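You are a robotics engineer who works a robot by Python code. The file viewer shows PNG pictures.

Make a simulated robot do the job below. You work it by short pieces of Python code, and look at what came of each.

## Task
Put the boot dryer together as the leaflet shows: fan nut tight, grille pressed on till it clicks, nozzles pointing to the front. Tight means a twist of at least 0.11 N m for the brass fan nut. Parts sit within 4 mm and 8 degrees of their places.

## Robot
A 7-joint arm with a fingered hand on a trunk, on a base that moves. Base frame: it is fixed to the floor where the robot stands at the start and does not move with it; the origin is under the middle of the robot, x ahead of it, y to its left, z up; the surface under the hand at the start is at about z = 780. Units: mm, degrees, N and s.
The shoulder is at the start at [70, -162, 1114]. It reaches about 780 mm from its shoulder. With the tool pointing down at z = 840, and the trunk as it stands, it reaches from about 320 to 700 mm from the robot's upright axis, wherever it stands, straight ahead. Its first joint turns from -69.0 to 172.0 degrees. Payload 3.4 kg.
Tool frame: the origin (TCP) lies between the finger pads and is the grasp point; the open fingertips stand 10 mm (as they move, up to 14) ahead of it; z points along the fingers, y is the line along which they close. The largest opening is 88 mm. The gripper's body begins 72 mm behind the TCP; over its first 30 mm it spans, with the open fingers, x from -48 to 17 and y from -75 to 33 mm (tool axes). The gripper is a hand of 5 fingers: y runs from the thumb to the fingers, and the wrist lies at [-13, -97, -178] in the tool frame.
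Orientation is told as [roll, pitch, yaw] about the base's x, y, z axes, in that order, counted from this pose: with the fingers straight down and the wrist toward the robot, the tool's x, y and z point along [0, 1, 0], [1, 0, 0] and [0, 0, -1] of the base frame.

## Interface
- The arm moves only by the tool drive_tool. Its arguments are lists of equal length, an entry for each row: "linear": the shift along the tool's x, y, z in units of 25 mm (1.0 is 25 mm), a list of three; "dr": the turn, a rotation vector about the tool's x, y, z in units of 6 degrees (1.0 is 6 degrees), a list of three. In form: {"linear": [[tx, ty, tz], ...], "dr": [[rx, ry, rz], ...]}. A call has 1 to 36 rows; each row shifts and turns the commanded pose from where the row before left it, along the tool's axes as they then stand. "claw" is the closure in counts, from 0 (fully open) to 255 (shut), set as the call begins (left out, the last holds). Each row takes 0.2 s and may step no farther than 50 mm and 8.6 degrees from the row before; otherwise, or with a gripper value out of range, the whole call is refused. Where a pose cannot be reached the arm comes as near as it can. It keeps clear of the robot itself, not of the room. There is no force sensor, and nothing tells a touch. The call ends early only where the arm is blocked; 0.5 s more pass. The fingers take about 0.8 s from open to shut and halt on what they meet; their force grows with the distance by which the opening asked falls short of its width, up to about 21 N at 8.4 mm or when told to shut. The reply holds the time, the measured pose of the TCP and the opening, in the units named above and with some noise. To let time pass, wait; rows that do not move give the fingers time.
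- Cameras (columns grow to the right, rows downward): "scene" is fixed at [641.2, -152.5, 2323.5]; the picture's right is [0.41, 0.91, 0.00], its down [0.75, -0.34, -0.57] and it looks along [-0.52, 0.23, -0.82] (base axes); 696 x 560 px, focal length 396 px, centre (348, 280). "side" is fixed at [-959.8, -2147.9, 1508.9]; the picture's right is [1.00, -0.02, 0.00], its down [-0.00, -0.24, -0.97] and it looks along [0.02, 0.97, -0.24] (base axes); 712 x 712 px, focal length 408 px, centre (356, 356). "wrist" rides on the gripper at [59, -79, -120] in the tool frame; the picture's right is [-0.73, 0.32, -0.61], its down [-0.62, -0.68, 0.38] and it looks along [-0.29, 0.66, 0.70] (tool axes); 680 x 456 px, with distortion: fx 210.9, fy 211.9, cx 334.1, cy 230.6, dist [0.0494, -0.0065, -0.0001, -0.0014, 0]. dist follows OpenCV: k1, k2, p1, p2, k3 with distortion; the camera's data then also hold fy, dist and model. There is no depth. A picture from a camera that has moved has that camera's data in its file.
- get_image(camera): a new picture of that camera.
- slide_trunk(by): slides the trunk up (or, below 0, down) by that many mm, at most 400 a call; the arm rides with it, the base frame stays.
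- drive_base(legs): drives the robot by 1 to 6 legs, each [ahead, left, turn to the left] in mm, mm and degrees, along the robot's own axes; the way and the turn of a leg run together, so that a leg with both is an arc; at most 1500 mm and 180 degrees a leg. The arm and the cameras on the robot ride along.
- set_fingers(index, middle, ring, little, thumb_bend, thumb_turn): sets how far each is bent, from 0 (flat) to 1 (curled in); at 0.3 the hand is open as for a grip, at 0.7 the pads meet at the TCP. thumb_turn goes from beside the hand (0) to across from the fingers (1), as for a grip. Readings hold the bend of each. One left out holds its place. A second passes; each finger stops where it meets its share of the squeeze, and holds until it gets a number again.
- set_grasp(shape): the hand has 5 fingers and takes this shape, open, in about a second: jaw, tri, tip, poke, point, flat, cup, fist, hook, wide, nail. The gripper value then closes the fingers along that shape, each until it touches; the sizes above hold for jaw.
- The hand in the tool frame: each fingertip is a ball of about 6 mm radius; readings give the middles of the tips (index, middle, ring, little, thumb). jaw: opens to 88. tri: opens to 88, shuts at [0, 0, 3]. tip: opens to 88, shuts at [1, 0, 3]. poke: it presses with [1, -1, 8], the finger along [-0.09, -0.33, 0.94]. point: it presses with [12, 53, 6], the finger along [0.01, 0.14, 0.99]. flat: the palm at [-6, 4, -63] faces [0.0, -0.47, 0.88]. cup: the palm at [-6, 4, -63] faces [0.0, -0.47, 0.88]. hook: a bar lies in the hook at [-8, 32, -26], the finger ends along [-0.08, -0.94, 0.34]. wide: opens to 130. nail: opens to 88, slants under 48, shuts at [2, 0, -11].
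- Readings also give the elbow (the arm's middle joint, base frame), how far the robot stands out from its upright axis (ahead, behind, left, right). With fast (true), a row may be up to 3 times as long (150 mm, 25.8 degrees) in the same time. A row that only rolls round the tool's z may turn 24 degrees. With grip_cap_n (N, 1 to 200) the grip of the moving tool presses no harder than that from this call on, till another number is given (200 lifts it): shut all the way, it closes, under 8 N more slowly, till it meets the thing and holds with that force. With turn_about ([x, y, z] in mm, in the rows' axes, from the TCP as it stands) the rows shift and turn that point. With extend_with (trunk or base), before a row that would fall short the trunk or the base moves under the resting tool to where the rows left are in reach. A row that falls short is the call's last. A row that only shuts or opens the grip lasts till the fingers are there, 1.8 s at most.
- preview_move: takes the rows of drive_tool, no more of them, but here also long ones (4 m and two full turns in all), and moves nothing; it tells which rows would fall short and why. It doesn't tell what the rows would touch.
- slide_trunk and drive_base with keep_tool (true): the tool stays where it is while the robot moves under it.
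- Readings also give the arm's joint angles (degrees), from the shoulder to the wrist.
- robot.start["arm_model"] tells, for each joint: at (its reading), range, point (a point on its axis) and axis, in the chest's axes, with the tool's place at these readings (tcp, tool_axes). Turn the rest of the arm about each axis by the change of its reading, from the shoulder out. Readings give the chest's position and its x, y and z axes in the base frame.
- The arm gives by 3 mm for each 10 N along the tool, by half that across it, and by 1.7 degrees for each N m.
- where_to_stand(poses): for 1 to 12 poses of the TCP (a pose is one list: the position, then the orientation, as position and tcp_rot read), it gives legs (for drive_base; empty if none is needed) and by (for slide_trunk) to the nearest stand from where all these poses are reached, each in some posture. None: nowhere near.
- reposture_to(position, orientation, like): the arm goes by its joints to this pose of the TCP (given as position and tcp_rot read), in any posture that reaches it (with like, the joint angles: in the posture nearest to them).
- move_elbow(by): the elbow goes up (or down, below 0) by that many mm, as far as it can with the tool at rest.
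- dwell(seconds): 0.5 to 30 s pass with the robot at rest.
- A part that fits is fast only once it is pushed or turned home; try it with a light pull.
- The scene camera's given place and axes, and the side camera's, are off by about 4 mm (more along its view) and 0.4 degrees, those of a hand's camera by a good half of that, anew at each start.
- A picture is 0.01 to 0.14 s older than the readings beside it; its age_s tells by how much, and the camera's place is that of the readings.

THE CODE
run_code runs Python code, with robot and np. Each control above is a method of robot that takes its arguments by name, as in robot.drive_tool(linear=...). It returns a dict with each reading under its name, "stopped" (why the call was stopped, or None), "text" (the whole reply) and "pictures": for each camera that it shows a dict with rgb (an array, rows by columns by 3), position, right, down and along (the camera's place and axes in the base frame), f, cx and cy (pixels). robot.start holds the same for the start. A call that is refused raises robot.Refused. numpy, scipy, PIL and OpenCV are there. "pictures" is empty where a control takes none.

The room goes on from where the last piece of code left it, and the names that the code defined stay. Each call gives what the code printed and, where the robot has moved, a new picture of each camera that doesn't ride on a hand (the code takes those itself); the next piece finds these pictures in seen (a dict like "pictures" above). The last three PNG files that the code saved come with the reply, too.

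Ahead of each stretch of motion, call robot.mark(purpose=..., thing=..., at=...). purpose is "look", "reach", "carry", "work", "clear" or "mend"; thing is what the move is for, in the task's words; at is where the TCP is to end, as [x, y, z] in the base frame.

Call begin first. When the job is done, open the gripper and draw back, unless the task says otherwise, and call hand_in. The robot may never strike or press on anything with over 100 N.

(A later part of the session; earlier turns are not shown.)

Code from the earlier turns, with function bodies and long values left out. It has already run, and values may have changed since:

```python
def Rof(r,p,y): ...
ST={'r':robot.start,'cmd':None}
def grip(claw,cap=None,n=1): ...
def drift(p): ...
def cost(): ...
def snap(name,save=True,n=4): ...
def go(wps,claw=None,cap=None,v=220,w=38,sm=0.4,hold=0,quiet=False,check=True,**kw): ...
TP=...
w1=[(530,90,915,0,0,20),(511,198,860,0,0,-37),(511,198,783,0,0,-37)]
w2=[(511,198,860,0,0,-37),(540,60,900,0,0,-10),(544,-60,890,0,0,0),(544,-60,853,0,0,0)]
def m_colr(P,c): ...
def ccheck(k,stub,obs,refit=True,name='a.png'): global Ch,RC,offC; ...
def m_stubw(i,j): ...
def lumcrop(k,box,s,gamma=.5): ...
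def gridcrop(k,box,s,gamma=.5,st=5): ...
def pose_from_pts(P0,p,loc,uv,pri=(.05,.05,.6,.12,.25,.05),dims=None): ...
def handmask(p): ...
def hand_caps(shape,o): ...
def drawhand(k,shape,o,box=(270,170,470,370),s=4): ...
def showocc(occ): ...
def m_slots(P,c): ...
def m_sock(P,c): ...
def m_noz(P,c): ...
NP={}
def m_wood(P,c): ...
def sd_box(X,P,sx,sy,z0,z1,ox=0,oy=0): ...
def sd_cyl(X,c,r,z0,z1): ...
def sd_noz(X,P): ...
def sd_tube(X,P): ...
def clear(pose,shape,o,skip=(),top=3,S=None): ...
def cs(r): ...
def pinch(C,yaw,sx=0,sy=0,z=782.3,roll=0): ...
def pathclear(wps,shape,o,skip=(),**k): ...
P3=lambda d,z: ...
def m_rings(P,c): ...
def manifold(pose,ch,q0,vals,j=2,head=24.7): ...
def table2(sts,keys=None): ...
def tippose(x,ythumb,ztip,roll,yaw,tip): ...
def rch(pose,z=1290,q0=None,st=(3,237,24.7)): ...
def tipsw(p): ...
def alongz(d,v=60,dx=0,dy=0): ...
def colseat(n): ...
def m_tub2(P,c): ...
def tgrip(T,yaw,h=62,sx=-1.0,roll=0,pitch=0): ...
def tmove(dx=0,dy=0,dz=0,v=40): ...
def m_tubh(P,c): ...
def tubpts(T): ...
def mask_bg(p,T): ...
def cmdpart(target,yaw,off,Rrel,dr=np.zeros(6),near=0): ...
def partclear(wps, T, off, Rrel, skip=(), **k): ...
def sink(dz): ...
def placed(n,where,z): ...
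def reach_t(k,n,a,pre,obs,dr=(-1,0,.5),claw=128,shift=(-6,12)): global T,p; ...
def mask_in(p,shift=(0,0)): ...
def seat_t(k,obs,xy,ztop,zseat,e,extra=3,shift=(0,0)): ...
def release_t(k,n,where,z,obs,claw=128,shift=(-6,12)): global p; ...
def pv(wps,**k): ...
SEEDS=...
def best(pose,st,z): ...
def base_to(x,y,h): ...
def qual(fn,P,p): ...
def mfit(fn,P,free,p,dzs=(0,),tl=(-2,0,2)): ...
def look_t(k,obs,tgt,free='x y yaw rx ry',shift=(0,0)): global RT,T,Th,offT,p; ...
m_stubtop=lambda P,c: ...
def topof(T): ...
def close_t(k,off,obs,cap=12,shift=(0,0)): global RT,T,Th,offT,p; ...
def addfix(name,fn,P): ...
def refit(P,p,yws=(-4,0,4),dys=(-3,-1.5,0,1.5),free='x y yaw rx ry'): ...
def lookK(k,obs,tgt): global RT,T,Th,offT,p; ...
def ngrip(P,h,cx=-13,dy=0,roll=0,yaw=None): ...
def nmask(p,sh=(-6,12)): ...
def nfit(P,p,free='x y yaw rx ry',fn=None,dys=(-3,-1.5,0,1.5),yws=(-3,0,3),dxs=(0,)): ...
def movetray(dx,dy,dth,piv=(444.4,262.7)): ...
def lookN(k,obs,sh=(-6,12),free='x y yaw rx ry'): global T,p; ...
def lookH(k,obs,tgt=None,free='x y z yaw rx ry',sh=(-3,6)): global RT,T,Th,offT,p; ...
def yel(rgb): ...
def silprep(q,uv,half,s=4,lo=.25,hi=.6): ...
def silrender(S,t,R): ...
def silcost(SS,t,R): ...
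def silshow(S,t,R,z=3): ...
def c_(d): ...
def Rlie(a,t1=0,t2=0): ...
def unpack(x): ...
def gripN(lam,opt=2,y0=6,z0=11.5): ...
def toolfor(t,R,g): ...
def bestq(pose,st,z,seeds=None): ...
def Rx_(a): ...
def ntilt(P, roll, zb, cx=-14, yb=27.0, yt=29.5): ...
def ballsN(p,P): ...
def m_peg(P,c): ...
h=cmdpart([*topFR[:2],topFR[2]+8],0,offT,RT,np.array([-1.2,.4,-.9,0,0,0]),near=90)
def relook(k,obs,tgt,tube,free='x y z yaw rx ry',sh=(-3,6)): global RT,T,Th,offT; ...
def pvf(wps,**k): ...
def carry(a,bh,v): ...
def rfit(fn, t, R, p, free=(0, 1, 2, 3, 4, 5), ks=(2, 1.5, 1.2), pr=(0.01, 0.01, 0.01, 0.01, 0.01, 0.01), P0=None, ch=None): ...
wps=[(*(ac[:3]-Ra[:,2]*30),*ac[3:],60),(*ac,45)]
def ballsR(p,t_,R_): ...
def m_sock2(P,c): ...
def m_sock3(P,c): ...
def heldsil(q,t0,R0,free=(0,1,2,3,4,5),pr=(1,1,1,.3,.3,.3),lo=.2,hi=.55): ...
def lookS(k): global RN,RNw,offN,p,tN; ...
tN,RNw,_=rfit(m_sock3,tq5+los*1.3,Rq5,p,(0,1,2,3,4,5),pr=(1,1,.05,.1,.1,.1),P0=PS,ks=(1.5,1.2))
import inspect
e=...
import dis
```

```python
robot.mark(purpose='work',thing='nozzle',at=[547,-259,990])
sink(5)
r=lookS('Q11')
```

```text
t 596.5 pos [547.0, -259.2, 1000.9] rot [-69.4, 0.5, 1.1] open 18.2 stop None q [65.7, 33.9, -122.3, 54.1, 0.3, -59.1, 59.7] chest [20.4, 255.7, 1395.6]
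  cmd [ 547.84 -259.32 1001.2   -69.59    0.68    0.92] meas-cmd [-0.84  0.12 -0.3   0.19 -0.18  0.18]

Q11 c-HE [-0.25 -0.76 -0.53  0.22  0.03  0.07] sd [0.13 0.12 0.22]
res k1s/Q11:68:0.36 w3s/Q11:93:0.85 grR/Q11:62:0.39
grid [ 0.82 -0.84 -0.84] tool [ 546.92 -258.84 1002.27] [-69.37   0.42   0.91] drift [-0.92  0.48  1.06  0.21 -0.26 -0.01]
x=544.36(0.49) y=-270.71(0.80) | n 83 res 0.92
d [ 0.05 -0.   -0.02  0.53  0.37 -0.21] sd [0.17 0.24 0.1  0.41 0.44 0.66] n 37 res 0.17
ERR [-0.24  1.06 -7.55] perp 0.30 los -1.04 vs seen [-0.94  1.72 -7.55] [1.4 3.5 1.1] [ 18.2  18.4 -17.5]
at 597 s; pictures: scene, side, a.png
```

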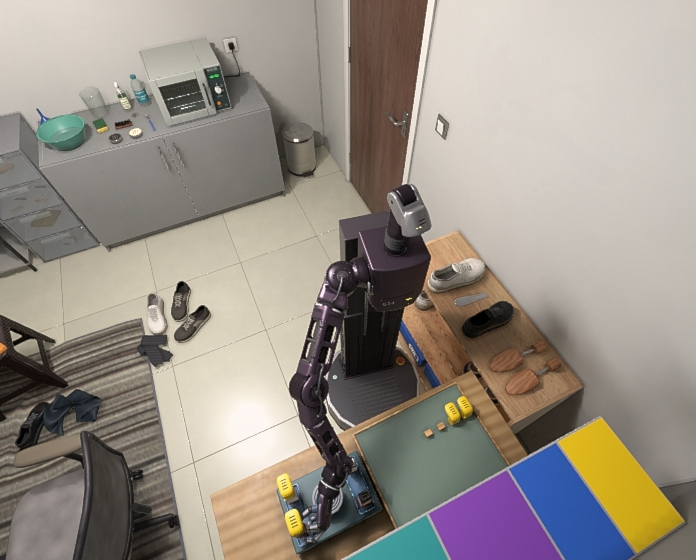

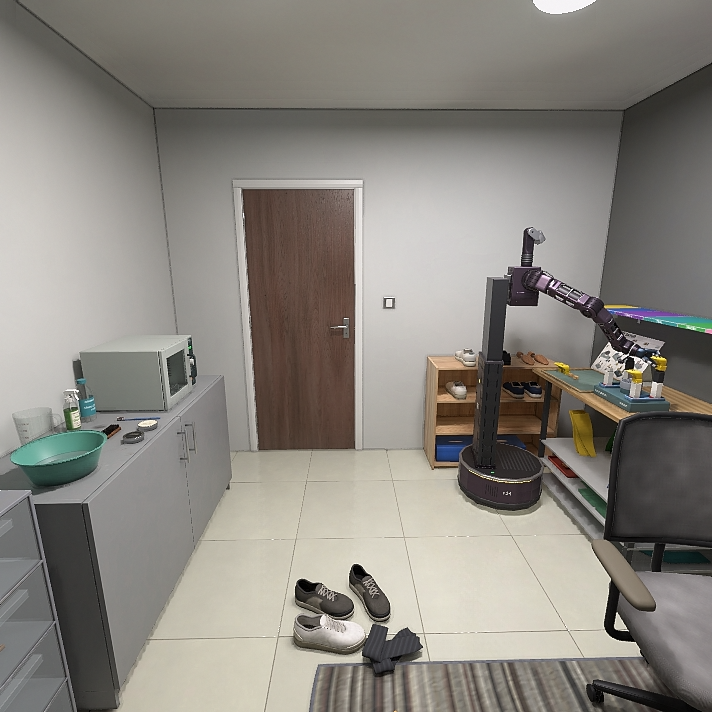

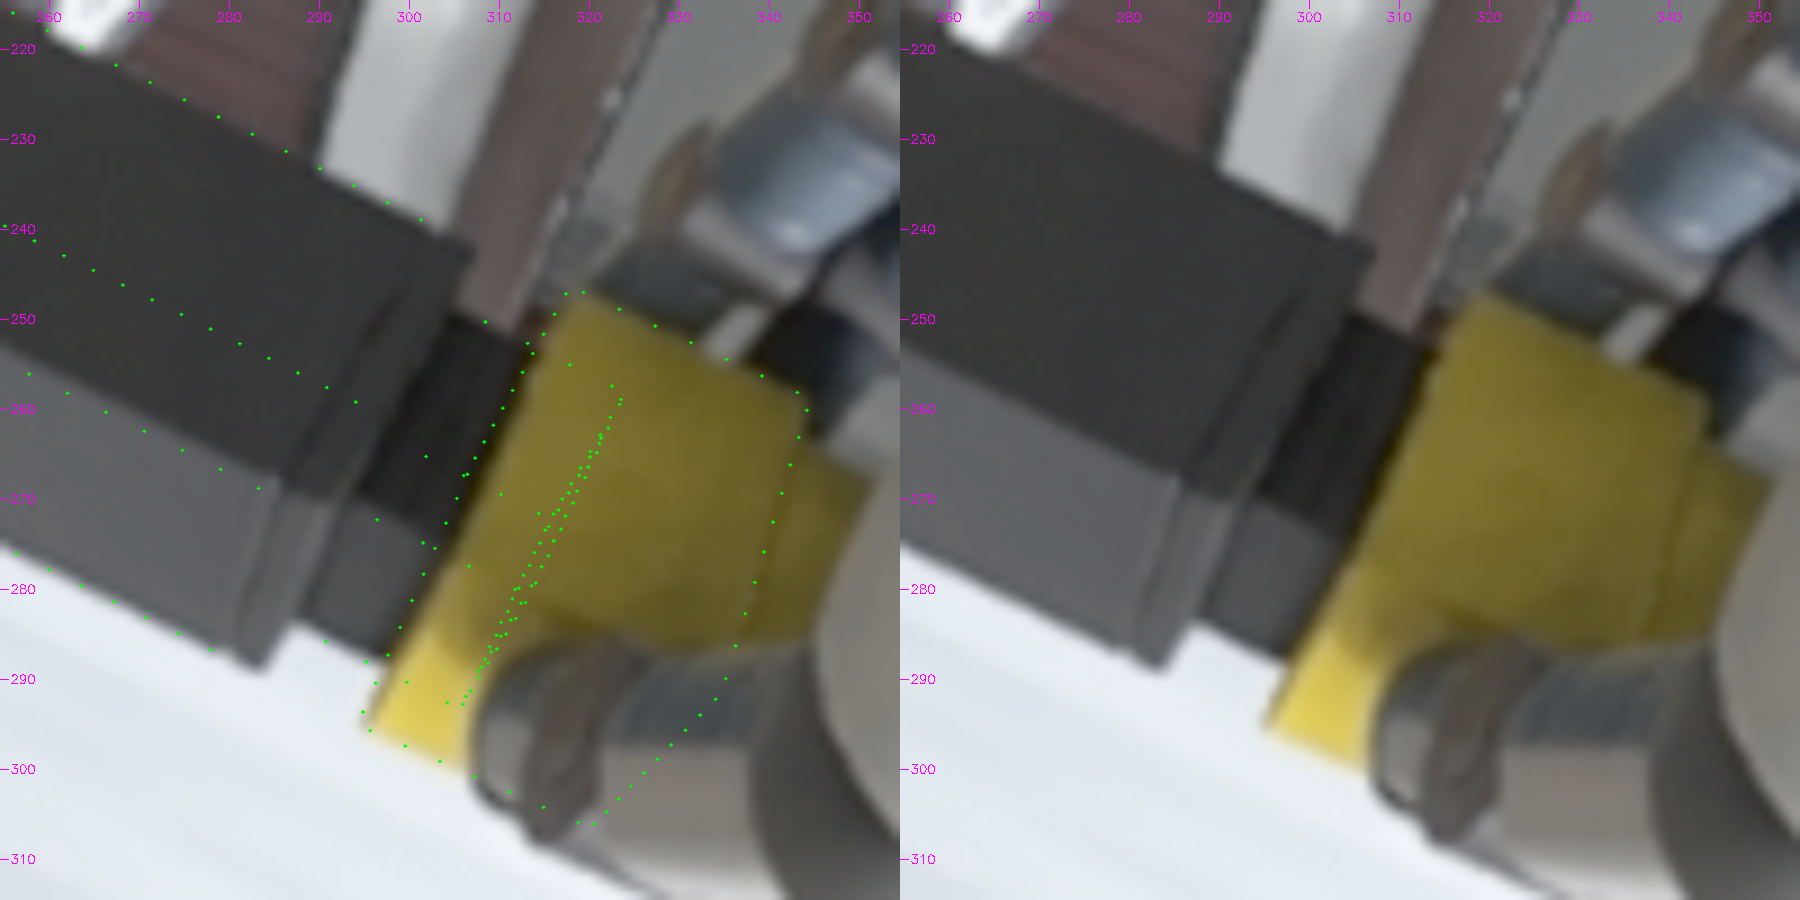

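```python
sink(11)
r=lookS('Q12')
```

```text
t 597.5 pos [546.8, -259.6, 992.5] rot [-69.6, 0.3, 1.1] open 18.2 stop None q [65.9, 34.3, -122.1, 54.7, 0.0, -59.4, 59.5] chest [19.2, 256.6, 1384.2]
  cmd [ 547.84 -259.32  990.2   -69.59    0.68    0.92] meas-cmd [-1.04 -0.28  2.3  -0.01 -0.38  0.18]

Q12 c-HE [-0.05 -0.47 -0.36  0.24  0.08  0.09] sd [0.11 0.13 0.23]
res k1s/Q12:54:0.46 w3s/Q12:81:1.23 grR/Q12:73:0.36
grid [ 1.65 -2.5  -2.5 ] tool [ 546.5  -258.89  993.11] [-69.54   0.25   0.88] drift [-1.33  0.42  2.91  0.05 -0.43 -0.04]
x=544.20(0.31) y=-270.61(0.43) | n 67 res 0.54
d [ 0.34  0.02  0.49 -2.17 -5.15 -0.08] sd [0.4  0.57 0.23 1.05 1.37 1.38] n 33 res 0.36
ERR [ -0.28   0.98 -16.2 ] perp 0.22 los -0.99 vs seen [ -0.83   1.53 -16.2 ] [-1.  -1.9  1. ] [ 18.3  19.1 -16.7]
at 597 s; pictures: scene, side, a.png
```

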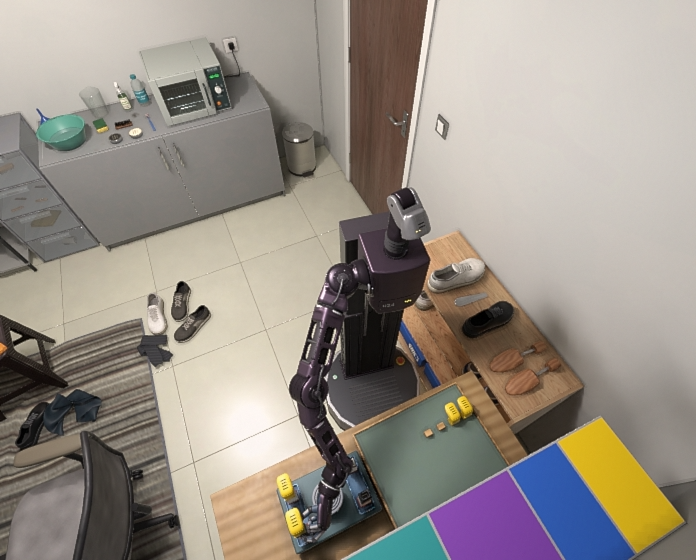

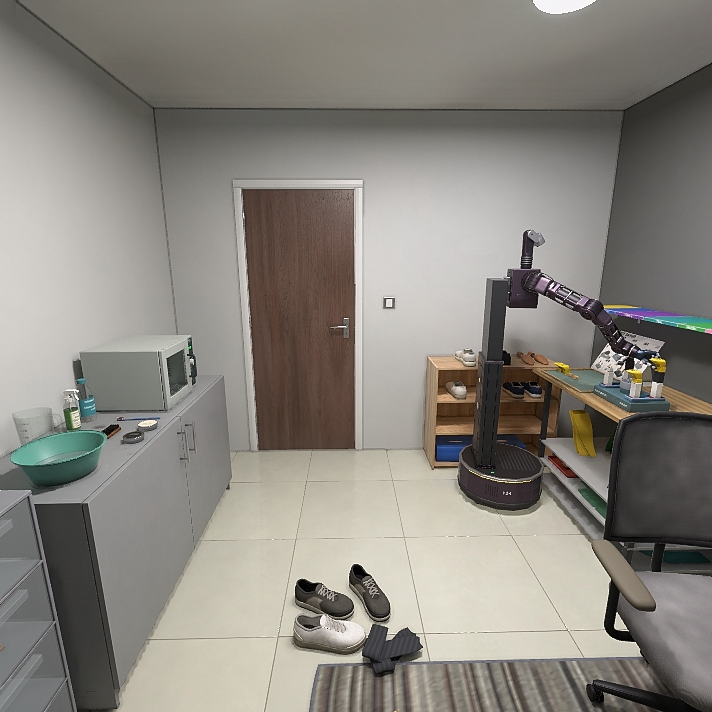

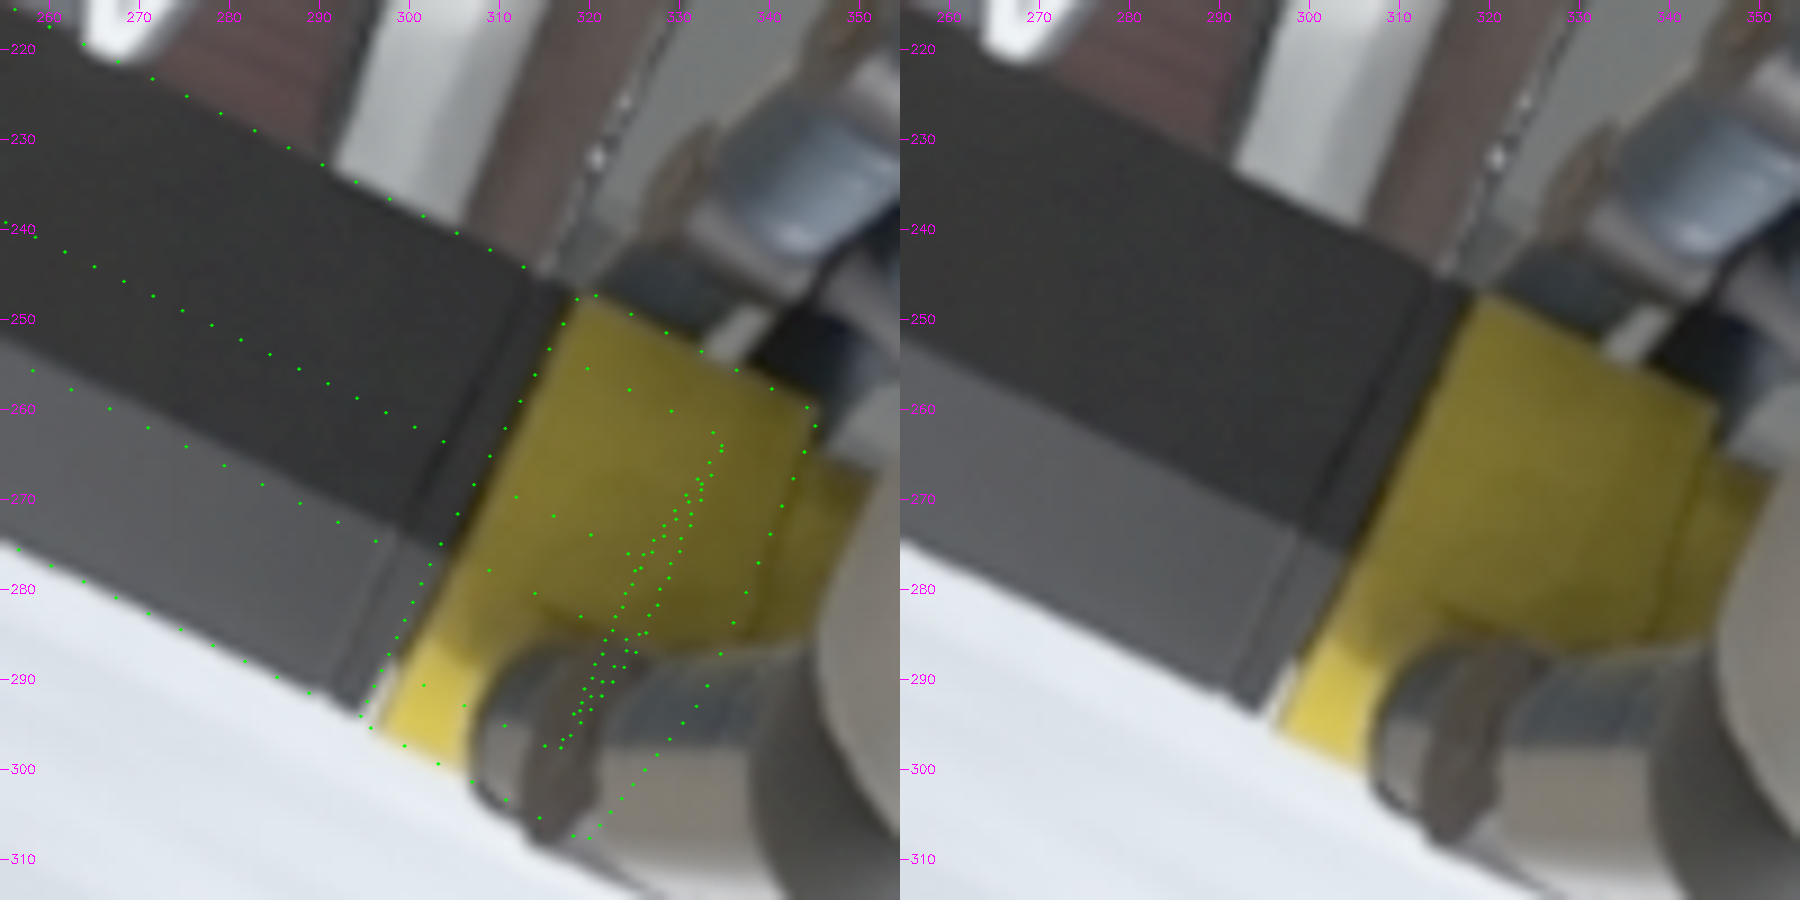

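```python
sink(1.7)
r=lookS('Q13')
```

```text
t 598.0 pos [547.2, -259.4, 992.3] rot [-69.7, 0.3, 1.1] open 18.2 stop None q [65.8, 34.1, -122.1, 54.4, 0.0, -59.4, 59.5] chest [19.1, 256.7, 1384.2]
  cmd [ 547.84 -259.32  988.5   -69.59    0.68    0.92] meas-cmd [-0.64 -0.08  3.8  -0.11 -0.38  0.18]

Q13 c-HE [-0.72 -1.01 -1.18  0.19  0.04  0.1 ] sd [0.15 0.15 0.29]
res k1s/Q13:43:0.63 w3s/Q13:90:0.72 grR/Q13:64:0.53
grid [ 1.65 -2.5  -2.5 ] tool [ 546.33 -258.12  993.82] [-69.65   0.21   0.91] drift [-1.51  1.19  5.31 -0.06 -0.47 -0.01]
x=545.35(0.28) y=-271.88(0.45) | n 63 res 0.49
d [ 0.05 -0.11  0.25 -0.12 -0.07  0.21] sd [0.14 0.21 0.08 0.42 0.46 0.53] n 28 res 0.13
ERR [ -0.39   1.61 -15.23] perp 0.43 los -1.60 vs seen [ -2.09   3.44 -15.23] [-1.2 -2.   1.3] [ 18.3  19.  -16.7]
at 598 s; pictures: scene, side, a.png
```

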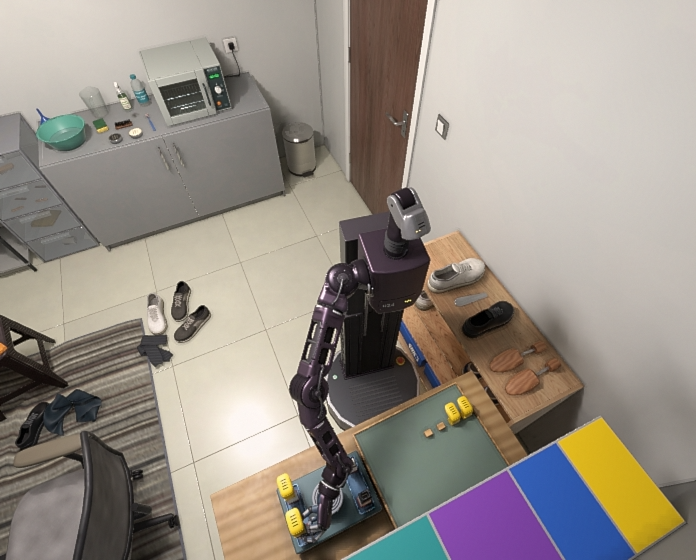

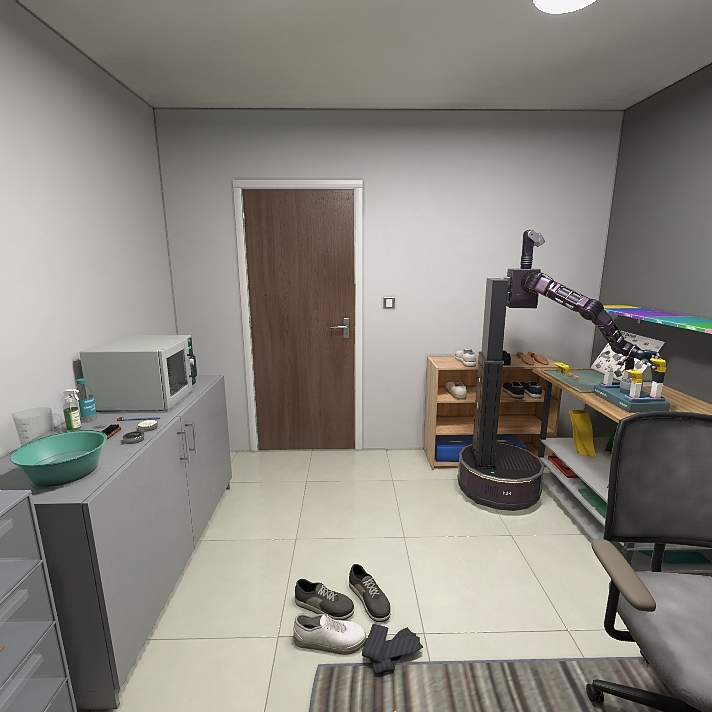

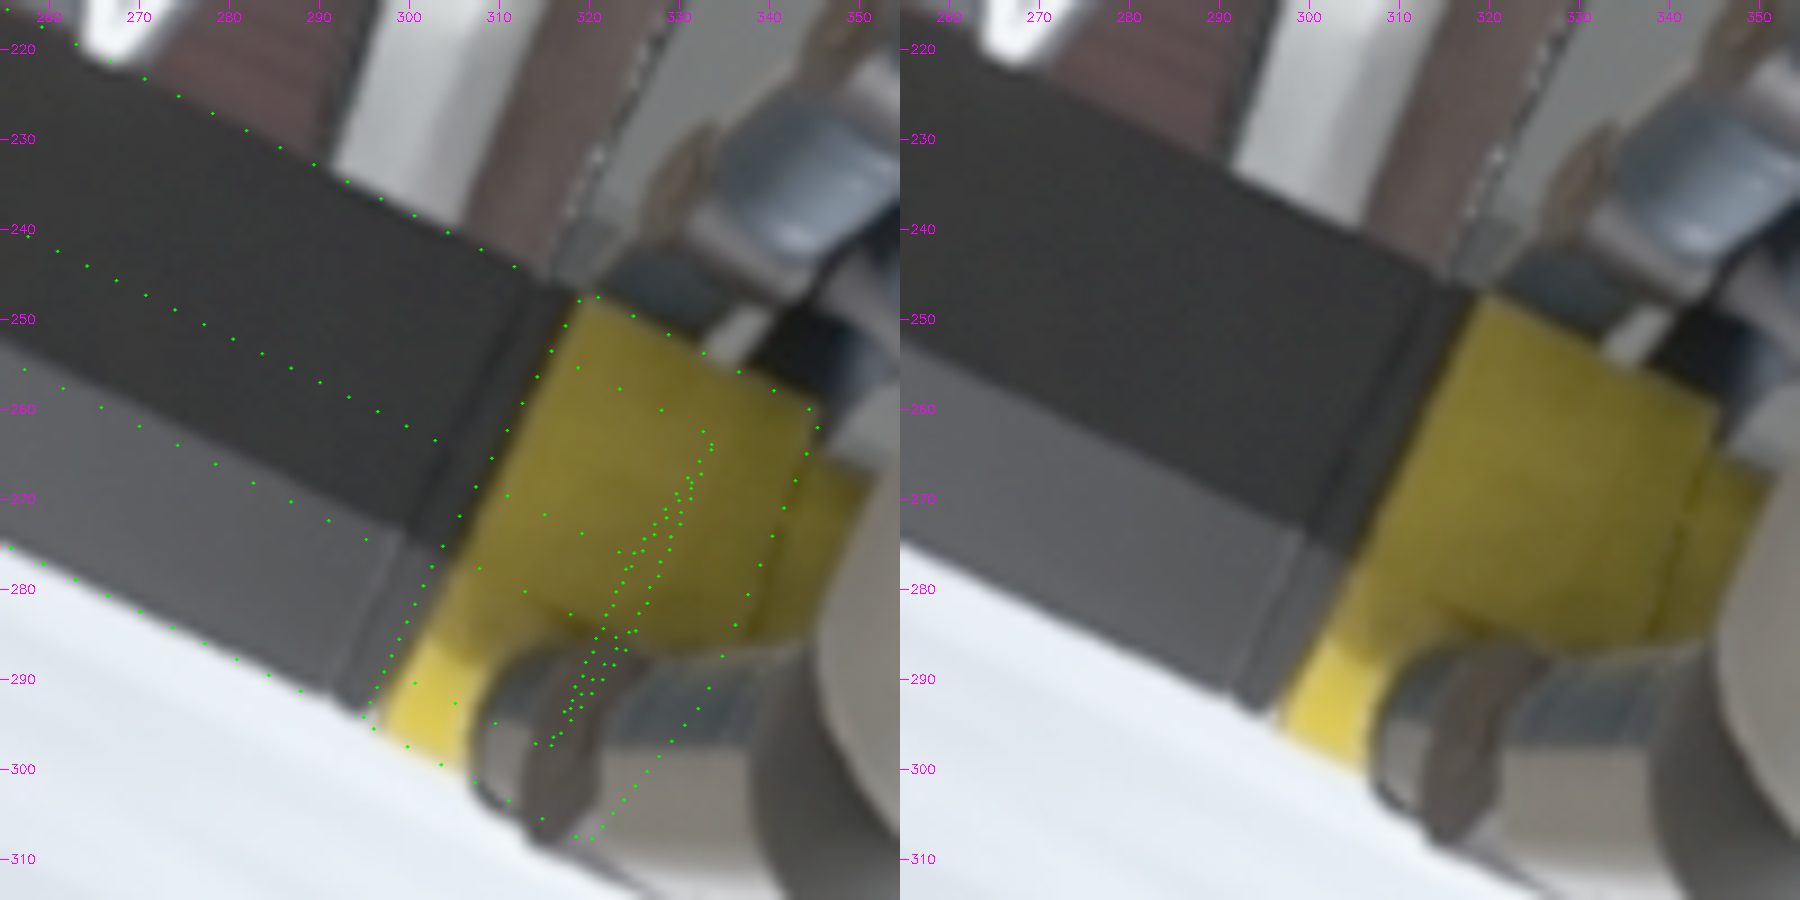

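```python
for n,P in NP.items(): print(n,{k:(np.round(v,2) if not isinstance(v,str) and np.size(v)<10 else '..') for k,v in P.items()})
print(TP['W1'], TP['K2'])
print(tN, RNw)
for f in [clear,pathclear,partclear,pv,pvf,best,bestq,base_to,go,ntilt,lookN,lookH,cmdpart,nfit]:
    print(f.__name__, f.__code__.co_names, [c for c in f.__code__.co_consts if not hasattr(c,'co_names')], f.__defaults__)
print(ST['r'].keys())
```

```text
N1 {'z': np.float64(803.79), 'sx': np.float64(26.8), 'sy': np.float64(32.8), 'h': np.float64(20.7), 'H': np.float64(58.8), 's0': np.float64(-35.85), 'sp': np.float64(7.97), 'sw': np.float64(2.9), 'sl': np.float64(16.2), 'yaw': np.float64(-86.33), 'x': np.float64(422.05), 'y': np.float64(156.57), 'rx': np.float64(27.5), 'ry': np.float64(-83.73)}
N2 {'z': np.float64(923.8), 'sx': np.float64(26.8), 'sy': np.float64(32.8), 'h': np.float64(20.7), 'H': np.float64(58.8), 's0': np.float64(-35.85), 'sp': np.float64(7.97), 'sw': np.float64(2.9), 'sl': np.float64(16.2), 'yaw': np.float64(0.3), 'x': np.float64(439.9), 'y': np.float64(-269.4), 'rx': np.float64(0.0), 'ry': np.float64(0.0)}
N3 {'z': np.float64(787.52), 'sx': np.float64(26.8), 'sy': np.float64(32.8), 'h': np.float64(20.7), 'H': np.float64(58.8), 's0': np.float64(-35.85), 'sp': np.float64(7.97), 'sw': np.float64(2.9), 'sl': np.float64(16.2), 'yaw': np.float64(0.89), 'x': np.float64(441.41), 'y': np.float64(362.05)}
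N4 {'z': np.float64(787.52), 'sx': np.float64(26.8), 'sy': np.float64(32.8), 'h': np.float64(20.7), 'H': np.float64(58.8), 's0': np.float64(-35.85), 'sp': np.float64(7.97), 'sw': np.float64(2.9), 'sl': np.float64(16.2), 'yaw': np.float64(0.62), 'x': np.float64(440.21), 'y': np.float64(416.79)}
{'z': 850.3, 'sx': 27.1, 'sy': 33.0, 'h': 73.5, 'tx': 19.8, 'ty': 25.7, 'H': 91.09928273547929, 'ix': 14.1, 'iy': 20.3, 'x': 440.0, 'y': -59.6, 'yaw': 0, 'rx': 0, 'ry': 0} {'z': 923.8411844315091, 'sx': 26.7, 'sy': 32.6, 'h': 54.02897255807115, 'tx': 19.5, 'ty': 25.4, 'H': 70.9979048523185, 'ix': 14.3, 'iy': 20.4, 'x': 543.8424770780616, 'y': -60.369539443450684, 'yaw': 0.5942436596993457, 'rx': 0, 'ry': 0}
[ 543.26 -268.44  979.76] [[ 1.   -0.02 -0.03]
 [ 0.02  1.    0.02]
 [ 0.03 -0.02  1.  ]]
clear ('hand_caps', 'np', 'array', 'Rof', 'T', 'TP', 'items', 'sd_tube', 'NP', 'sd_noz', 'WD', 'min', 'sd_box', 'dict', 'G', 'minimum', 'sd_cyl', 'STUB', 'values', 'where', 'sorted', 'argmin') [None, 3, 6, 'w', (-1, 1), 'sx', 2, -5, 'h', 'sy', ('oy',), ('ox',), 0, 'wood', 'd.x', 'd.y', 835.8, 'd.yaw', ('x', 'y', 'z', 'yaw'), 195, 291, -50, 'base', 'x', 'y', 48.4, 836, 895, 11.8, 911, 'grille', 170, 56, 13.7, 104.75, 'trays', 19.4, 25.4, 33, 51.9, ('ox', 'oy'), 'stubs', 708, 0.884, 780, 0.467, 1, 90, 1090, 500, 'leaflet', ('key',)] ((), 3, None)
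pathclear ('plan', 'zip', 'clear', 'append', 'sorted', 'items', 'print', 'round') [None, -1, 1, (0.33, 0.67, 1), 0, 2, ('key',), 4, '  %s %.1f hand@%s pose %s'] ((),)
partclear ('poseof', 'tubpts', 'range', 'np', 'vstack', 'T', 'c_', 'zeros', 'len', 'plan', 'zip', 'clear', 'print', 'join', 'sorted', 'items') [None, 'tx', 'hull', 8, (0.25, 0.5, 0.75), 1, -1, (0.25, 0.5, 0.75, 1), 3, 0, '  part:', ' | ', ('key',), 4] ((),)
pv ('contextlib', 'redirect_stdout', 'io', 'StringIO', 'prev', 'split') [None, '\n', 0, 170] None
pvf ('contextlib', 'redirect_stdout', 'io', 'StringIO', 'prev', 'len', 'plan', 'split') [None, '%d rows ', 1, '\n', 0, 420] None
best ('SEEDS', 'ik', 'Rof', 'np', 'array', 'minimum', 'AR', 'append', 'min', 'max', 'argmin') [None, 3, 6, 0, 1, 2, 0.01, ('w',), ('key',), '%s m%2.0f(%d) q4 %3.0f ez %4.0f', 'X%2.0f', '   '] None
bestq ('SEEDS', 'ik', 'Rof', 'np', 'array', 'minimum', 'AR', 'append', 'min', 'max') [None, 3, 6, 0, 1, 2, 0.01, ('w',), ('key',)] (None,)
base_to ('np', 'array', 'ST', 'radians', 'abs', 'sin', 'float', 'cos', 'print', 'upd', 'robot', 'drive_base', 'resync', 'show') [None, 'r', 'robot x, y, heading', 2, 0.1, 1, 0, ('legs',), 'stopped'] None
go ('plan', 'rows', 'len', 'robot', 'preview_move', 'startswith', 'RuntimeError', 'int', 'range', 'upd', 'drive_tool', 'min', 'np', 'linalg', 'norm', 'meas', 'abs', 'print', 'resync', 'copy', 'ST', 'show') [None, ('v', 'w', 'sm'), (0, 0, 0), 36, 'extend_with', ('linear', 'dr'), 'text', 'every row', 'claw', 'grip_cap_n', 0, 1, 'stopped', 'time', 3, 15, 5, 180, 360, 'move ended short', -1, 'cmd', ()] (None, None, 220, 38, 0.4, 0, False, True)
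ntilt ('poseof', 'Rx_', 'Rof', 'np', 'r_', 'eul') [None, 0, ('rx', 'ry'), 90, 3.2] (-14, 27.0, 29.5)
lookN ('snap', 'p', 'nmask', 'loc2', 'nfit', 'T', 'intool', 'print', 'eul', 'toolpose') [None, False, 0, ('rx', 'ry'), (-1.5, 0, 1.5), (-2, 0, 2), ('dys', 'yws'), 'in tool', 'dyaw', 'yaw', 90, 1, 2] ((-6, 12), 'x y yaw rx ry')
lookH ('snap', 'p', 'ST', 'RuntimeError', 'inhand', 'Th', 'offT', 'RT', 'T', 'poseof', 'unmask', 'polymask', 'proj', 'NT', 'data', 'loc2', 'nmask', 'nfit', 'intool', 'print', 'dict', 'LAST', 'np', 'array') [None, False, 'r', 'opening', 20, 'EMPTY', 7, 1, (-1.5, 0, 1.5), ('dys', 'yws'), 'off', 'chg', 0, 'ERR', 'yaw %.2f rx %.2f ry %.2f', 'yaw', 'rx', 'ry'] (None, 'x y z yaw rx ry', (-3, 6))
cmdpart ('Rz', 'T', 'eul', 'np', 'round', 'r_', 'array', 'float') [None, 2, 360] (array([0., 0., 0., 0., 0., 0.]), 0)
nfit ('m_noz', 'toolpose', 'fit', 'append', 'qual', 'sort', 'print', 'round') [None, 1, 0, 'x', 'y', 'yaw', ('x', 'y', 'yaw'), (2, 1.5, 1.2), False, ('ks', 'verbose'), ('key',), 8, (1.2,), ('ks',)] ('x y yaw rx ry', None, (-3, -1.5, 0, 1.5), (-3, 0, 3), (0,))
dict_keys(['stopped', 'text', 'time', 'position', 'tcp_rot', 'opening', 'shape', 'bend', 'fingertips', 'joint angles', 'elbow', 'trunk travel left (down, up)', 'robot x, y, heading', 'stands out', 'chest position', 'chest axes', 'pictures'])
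at 598 s; pictures: none, as the robot has not moved
```

```python
NP['N1'].update(x=543.65,y=-270.05,z=978.0,yaw=2.0,rx=0.0,ry=0.0)
PFL=dict(NP['N3'],x=440.0,y=-59.6,z=923.9,yaw=0.)
PRL=dict(NP['N3'],x=543.9,y=-60.4,z=977.8,yaw=0.5)
def up(p,dz): 
    q=np.array(p,float); q[2]+=dz; return q
poses={'n3h':ntilt(NP['N3'],20,86),'n3g':ntilt(NP['N3'],9,45.5,-14.5,23.6,29),'n4g':ngrip(NP['N4'],46,-14.5,0),
 'FL':ntilt(PFL,9,45.5,-14.5,23.6,29),'RL':ngrip(PRL,46,-14.5,0)}
for k,v in poses.items(): print(k,np.round(v,1))
print(ST['r']['robot x, y, heading'],ST['r']['trunk travel left (down, up)'],ST['r']['chest position'])
print(list(SEEDS.items()) if isinstance(SEEDS,dict) else SEEDS)
for st in [(21.9,256.6,-10),(21.9,256.6,5),(22,200,0),(22,200,15),(25,150,0),(25,150,15),(25,110,20),(25,150,30)]:
  for z in (1200,1300,1384):
    print(st,z,' | '.join('%s %s'%(k,best(v,st,z)) for k,v in poses.items()))
```

```text
n3h [427.4 360.  866.4   0.  -20.   90.9]
n3g [427.  356.3 831.6   0.   -9.   90.9]
n4g [425.7 416.6 833.5   0.    0.   90.6]
FL [425.5 -65.1 968.    0.   -9.   90. ]
RL [ 529.4  -60.5 1023.8    0.     0.    90.5]
[21.8, 256.6, -10.0] [-867.0, 73.0] [19.1, 256.7, 1384.2]
[array([  70.,   45., -100.,  100.,   35.,  -55.,   75.]), [20, 100, -66, 90, -23, 51, 63], [50, 90, -120, 100, -23, -33, 134], [45, 36, -35, 35, -91, 61, 100], [100, 95, -140, 55, 120, -40, -50], [5, 51, -36, 121, -126, 54, 161]]
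(21.9, 256.6, -10) 1200 n3h     m37(2) q4  89 ez 1102 | n3g     m34(2) q4  86 ez 1053 | n4g     m20(2) q4  77 ez 1054 | FL     m10(6) q4  81 ez 1208 | RL     m 1(6) q4  51 ez 1257
(21.9, 256.6, -10) 1300 n3h     m32(2) q4  70 ez 1124 | n3g     m28(2) q4  66 ez 1077 | n4g     m15(2) q4  57 ez 1101 | FL     m15(6) q4  72 ez 1258 | RL     m 4(6) q4  46 ez 1279
(21.9, 256.6, -10) 1384 n3h     m22(2) q4  41 ez 1158 | n3g     m15(2) q4  31 ez 1163 | n4g X 6 m 1(2) q4  19 ez 1177 | FL     m15(6) q4  56 ez 1286 | RL     m 4(6) q4  25 ez 1310
(21.9, 256.6, 5) 1200 n3h     m42(4) q4 102 ez 1037 | n3g     m45(4) q4  99 ez 1067 | n4g     m38(2) q4  91 ez 1085 | FL     m18(6) q4  89 ez 1282 | RL     m 1(6) q4  66 ez 1239
(21.9, 256.6, 5) 1300 n3h     m42(3) q4  84 ez 1144 | n3g     m47(2) q4  80 ez 1094 | n4g     m33(2) q4  73 ez 1123 | FL     m17(6) q4  80 ez 1266 | RL     m10(6) q4  62 ez 1293
(21.9, 256.6, 5) 1384 n3h     m42(2) q4  60 ez 1161 | n3g     m36(2) q4  55 ez 1170 | n4g     m24(2) q4  47 ez 1151 | FL     m20(6) q4  66 ez 1306 | RL     m13(6) q4  50 ez 1327
(22, 200, 0) 1200 n3h     m41(2) q4  92 ez 1030 | n3g     m37(2) q4  88 ez 1051 | n4g     m22(2) q4  76 ez 1064 | FL     m19(6) q4  97 ez 1211 | RL     m 8(6) q4  73 ez 1241
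(22, 200, 0) 1300 n3h     m35(2) q4  73 ez 1128 | n3g     m31(2) q4  68 ez 1096 | n4g     m16(2) q4  55 ez 1110 | FL     m26(6) q4  89 ez 1262 | RL     m17(6) q4  69 ez 1294
(22, 200, 0) 1384 n3h     m26(2) q4  46 ez 1158 | n3g     m19(2) q4  36 ez 1163 | n4g X 8 m 1(2) q4  15 ez 1181 | FL     m29(6) q4  75 ez 1301 | RL     m21(6) q4  59 ez 1330
(22, 200, 15) 1200 n3h     m26(3) q4 104 ez 1145 | n3g     m43(3) q4 100 ez 1095 | n4g     m40(2) q4  90 ez 1101 | FL     m22(6) q4 102 ez 1247 | RL     m 5(6) q4  82 ez 1224
(22, 200, 15) 1300 n3h     m43(5) q4  86 ez 1141 | n3g     m47(3) q4  82 ez 1127 | n4g     m35(2) q4  72 ez 1140 | FL     m28(6) q4  94 ez 1286 | RL     m19(6) q4  79 ez 1302
(22, 200, 15) 1384 n3h     m45(2) q4  63 ez 1164 | n3g     m39(2) q4  57 ez 1176 | n4g     m26(2) q4  45 ez 1155 | FL     m33(6) q4  81 ez 1329 | RL     m24(6) q4  70 ez 1342
(25, 150, 0) 1200 n3h     m33(2) q4  86 ez 1035 | n3g     m28(2) q4  81 ez 1049 | n4g     m12(2) q4  64 ez 1059 | FL     m26(5) q4 105 ez 1213 | RL     m14(6) q4  81 ez 1246
(25, 150, 0) 1300 n3h     m27(2) q4  66 ez 1126 | n3g     m22(2) q4  59 ez 1085 | n4g     m 4(2) q4  37 ez 1113 | FL     m34(6) q4  97 ez 1262 | RL     m23(6) q4  77 ez 1298
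(25, 150, 0) 1384 n3h     m15(2) q4  33 ez 1161 | n3g X 4 m 3(2) q4  12 ez 1173 | n4g X31 m 1(2) q4  23 ez 1177 | FL     m37(6) q4  84 ez 1300 | RL     m28(6) q4  68 ez 1335
(25, 150, 15) 1200 n3h     m30(3) q4  99 ez 1135 | n3g     m44(3) q4  94 ez 1087 | n4g     m32(2) q4  80 ez 1084 | FL     m29(6) q4 111 ez 1236 | RL     m10(6) q4  90 ez 1217
(25, 150, 15) 1300 n3h     m46(2) q4  81 ez 1090 | n3g     m41(2) q4  75 ez 1125 | n4g     m26(2) q4  61 ez 1123 | FL     m36(6) q4 102 ez 1281 | RL     m23(3) q4  87 ez 1305
(25, 150, 15) 1384 n3h     m37(2) q4  56 ez 1161 | n3g     m30(2) q4  47 ez 1166 | n4g     m 9(2) q4  19 ez 1181 | FL     m42(6) q4  90 ez 1326 | RL     m31(6) q4  78 ez 1344
(25, 110, 20) 1200 n3h     m31(3) q4  97 ez 1131 | n3g     m46(2) q4  91 ez 1081 | n4g     m31(2) q4  76 ez 1084 | FL     m26(4) q4 118 ez 1268 | RL     m24(2) q4  97 ez 1335
(25, 110, 20) 1300 n3h     m45(2) q4  78 ez 1111 | n3g     m38(2) q4  72 ez 1139 | n4g     m24(2) q4  55 ez 1122 | FL     m35(4) q4 109 ez 1293 | RL     m26(6) q4  94 ez 1287
(25, 110, 20) 1384 n3h     m35(2) q4  53 ez 1162 | n3g     m28(2) q4  43 ez 1166 | n4g X 8 m 6(2) q4  12 ez 1184 | FL     m46(6) q4  96 ez 1317 | RL     m36(3) q4  85 ez 1348
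(25, 150, 30) 1200 n3h     m35(4) q4 109 ez 1113 | n3g     m26(3) q4 105 ez 1143 | n4g     m43(3) q4  94 ez 1109 | FL     m28(2) q4 112 ez 1310 | RL     m22(6) q4  95 ez 1306
(25, 150, 30) 1300 n3h     m45(3) q4  92 ez 1149 | n3g     m56(3) q4  87 ez 1121 | n4g     m44(3) q4  77 ez 1146 | FL     m40(4) q4 104 ez 1352 | RL     m29(6) q4  92 ez 1335
(25, 150, 30) 1384 n3h     m54(2) q4  70 ez 1166 | n3g     m44(3) q4  64 ez 1180 | n4g     m36(2) q4  52 ez 1170 | FL     m42(6) q4  91 ez 1366 | RL     m34(6) q4  83 ez 1364
at 598 s; pictures: none, as the robot has not moved
```

```python
c0=ST['cmd'].copy()
Rc=Rof(c0[3:])
print(Rc)
pw=c0.copy(); pw[2]+=3.0
w1=pw.copy(); w1[:3]-=Rc[:,2]*30
w2=pw.copy(); w2[:3]-=Rc[:,2]*70
h=ntilt(NP['N3'],20,86)
def tostand(p,s_new,s_old):
    d=np.array(p[:2])-np.array(s_new[:2]); a=np.radians(s_old[2]-s_new[2])
    q=np.array(p,float); q[:2]=np.array(s_old[:2])+np.array([[np.cos(a),-np.sin(a)],[np.sin(a),np.cos(a)]])@d; q[5]+=s_old[2]-s_new[2]; return q
SC=(25,150,15)
e=tostand(up(h,44),SC,(21.8,256.6,-10)); print(e)
wps=[w1,w2,[510,-90,1085,-45,-3,15],[480,110,1020,-15,-12,45],e]
print(pvf(wps))
pathclear(wps[:2],'tri',47)
pathclear(wps,'tri',47,skip=('N1',))
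print(clear(pw,'tri',47))
```

```text
Traceback (most recent call last):
  File "code343", line 2, in <module>
    Rc=Rof(c0[3:])
TypeError: Rof() missing 2 required positional arguments: 'p' and 'y'
at 598 s; pictures: none, as the robot has not moved
```

```python
c0=ST['cmd'].copy()
Rc=Rof(*c0[3:])
print(Rc)
pw=c0.copy(); pw[2]+=3.0
w1=pw.copy(); w1[:3]-=Rc[:,2]*30
w2=pw.copy(); w2[:3]-=Rc[:,2]*70
h=ntilt(NP['N3'],20,86)
def tostand(p,s_new,s_old):
    d=np.array(p[:2])-np.array(s_new[:2]); a=np.radians(s_old[2]-s_new[2])
    q=np.array(p,float); q[:2]=np.array(s_old[:2])+np.array([[np.cos(a),-np.sin(a)],[np.sin(a),np.cos(a)]])@d; q[5]+=s_old[2]-s_new[2]; return q
SC=(25,150,15)
e=tostand(up(h,44),SC,(21.8,256.6,-10)); print(e)
wps=[w1,w2,[510,-90,1085,-45,-3,15],[480,110,1020,-15,-12,45],e]
print(pvf(wps))
pathclear(wps[:2],'tri',47)
print()
pathclear(wps,'tri',47,skip=('N1',))
print(clear(pw,'tri',47))
```

```text
[[-0.02  1.    0.01]
 [ 0.35  0.02 -0.94]
 [-0.94 -0.01 -0.35]]
[475.29 276.86 910.44   0.   -20.    65.89]
18 rows every row is in reach
  N1 3.2 hand@[  0. -30.   2.] pose [ 548. -257.  990.  -70.    1.    1.]
  W1 38.9 hand@[  59.  -79. -120.] pose [ 547. -202. 1013.  -70.    1.    1.]

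  K1 8.4 hand@[  0. -30.   2.] pose [ 548. -256.  990.  -70.    1.    1.]
  W1 39.9 hand@[  59.  -79. -120.] pose [ 545. -208. 1012.  -68.    0.    2.]
  K2 57.6 hand@[  4.  18. -72.] pose [ 539. -175. 1029.  -65.   -0.    4.]
  N3 88.2 hand@[ 6. 30.  3.] pose [475. 277. 910.   0. -20.  66.]
[(np.float64(2.6680800931411373), 'N1', array([  0. , -29.5,   2.5])), (np.float64(8.645386395037626), 'K1', array([  0. , -29.5,   2.5])), (np.float64(43.03857841760066), 'W3', array([ 6. , 29.5,  3.3]))]
at 598 s; pictures: scene, side
```

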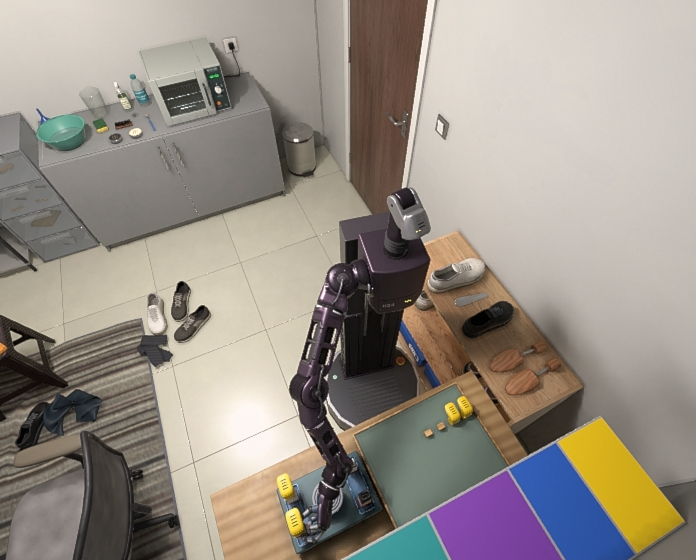

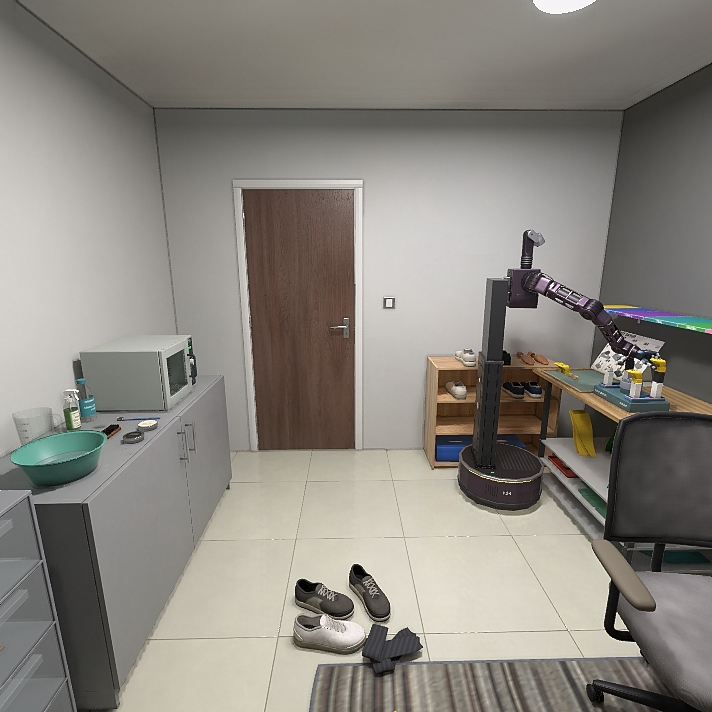

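```python
w1=c0.copy(); w1[:3]+=[0,28,3]
w2=c0.copy(); w2[:3]+=[0,70,25]
pathclear([w1,w2],'tri',47)
robot.mark(purpose='clear',thing='nozzle',at=[float(v) for v in w2[:3]])
grip(119,n=2)
print(ST['r']['opening'],ST['r']['fingertips'])
go([w1,w2],v=110)
snap('Q14',False)
im=robot.get_image(camera='wrist')['pictures']['wrist']['rgb']
from PIL import Image
Image.fromarray(im).resize((1360,912),Image.LANCZOS).save('a.png')
```

```text
N1 3.1 hand@[  0. -30.   2.] pose [ 548. -256.  989.  -70.    1.    1.]
  W1 29.7 hand@[  59.  -79. -120.] pose [ 548. -215. 1002.  -70.    1.    1.]
t 599.5 pos [548.0, -259.2, 987.9] rot [-69.3, 0.7, 1.1] open 48.4 stop None q [65.5, 33.9, -122.1, 53.9, 0.1, -58.9, 59.7] chest [19.8, 257.5, 1384.4]
  cmd [ 547.84 -259.32  988.5   -69.59    0.68    0.92] meas-cmd [ 0.16  0.12 -0.6   0.29  0.02  0.18]
  tips [[6.4, 29.4, 3.9], [-8.0, 30.4, 3.4], [-21.6, -6.1, -47.1], [-31.4, -5.5, -53.5], [0.1, -29.6, 2.6]] bend [0.48, 0.48, 0.96, 0.97, 0.47, 1.0]
48.4 [[6.4, 29.4, 3.9], [-8.0, 30.4, 3.4], [-21.6, -6.1, -47.1], [-31.4, -5.5, -53.5], [0.1, -29.6, 2.6]]
t 601.1 pos [548.0, -188.9, 1014.4] rot [-69.3, 0.6, 1.0] open 48.4 stop None q [68.9, 33.9, -119.2, 70.3, 2.2, -74.0, 54.2] chest [19.9, 257.7, 1384.4]
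  cmd [ 547.84 -189.32 1013.5   -69.59    0.68    0.92] meas-cmd [ 0.16  0.42  0.9   0.29 -0.08  0.08]
at 601 s; pictures: scene, side, a.png
```

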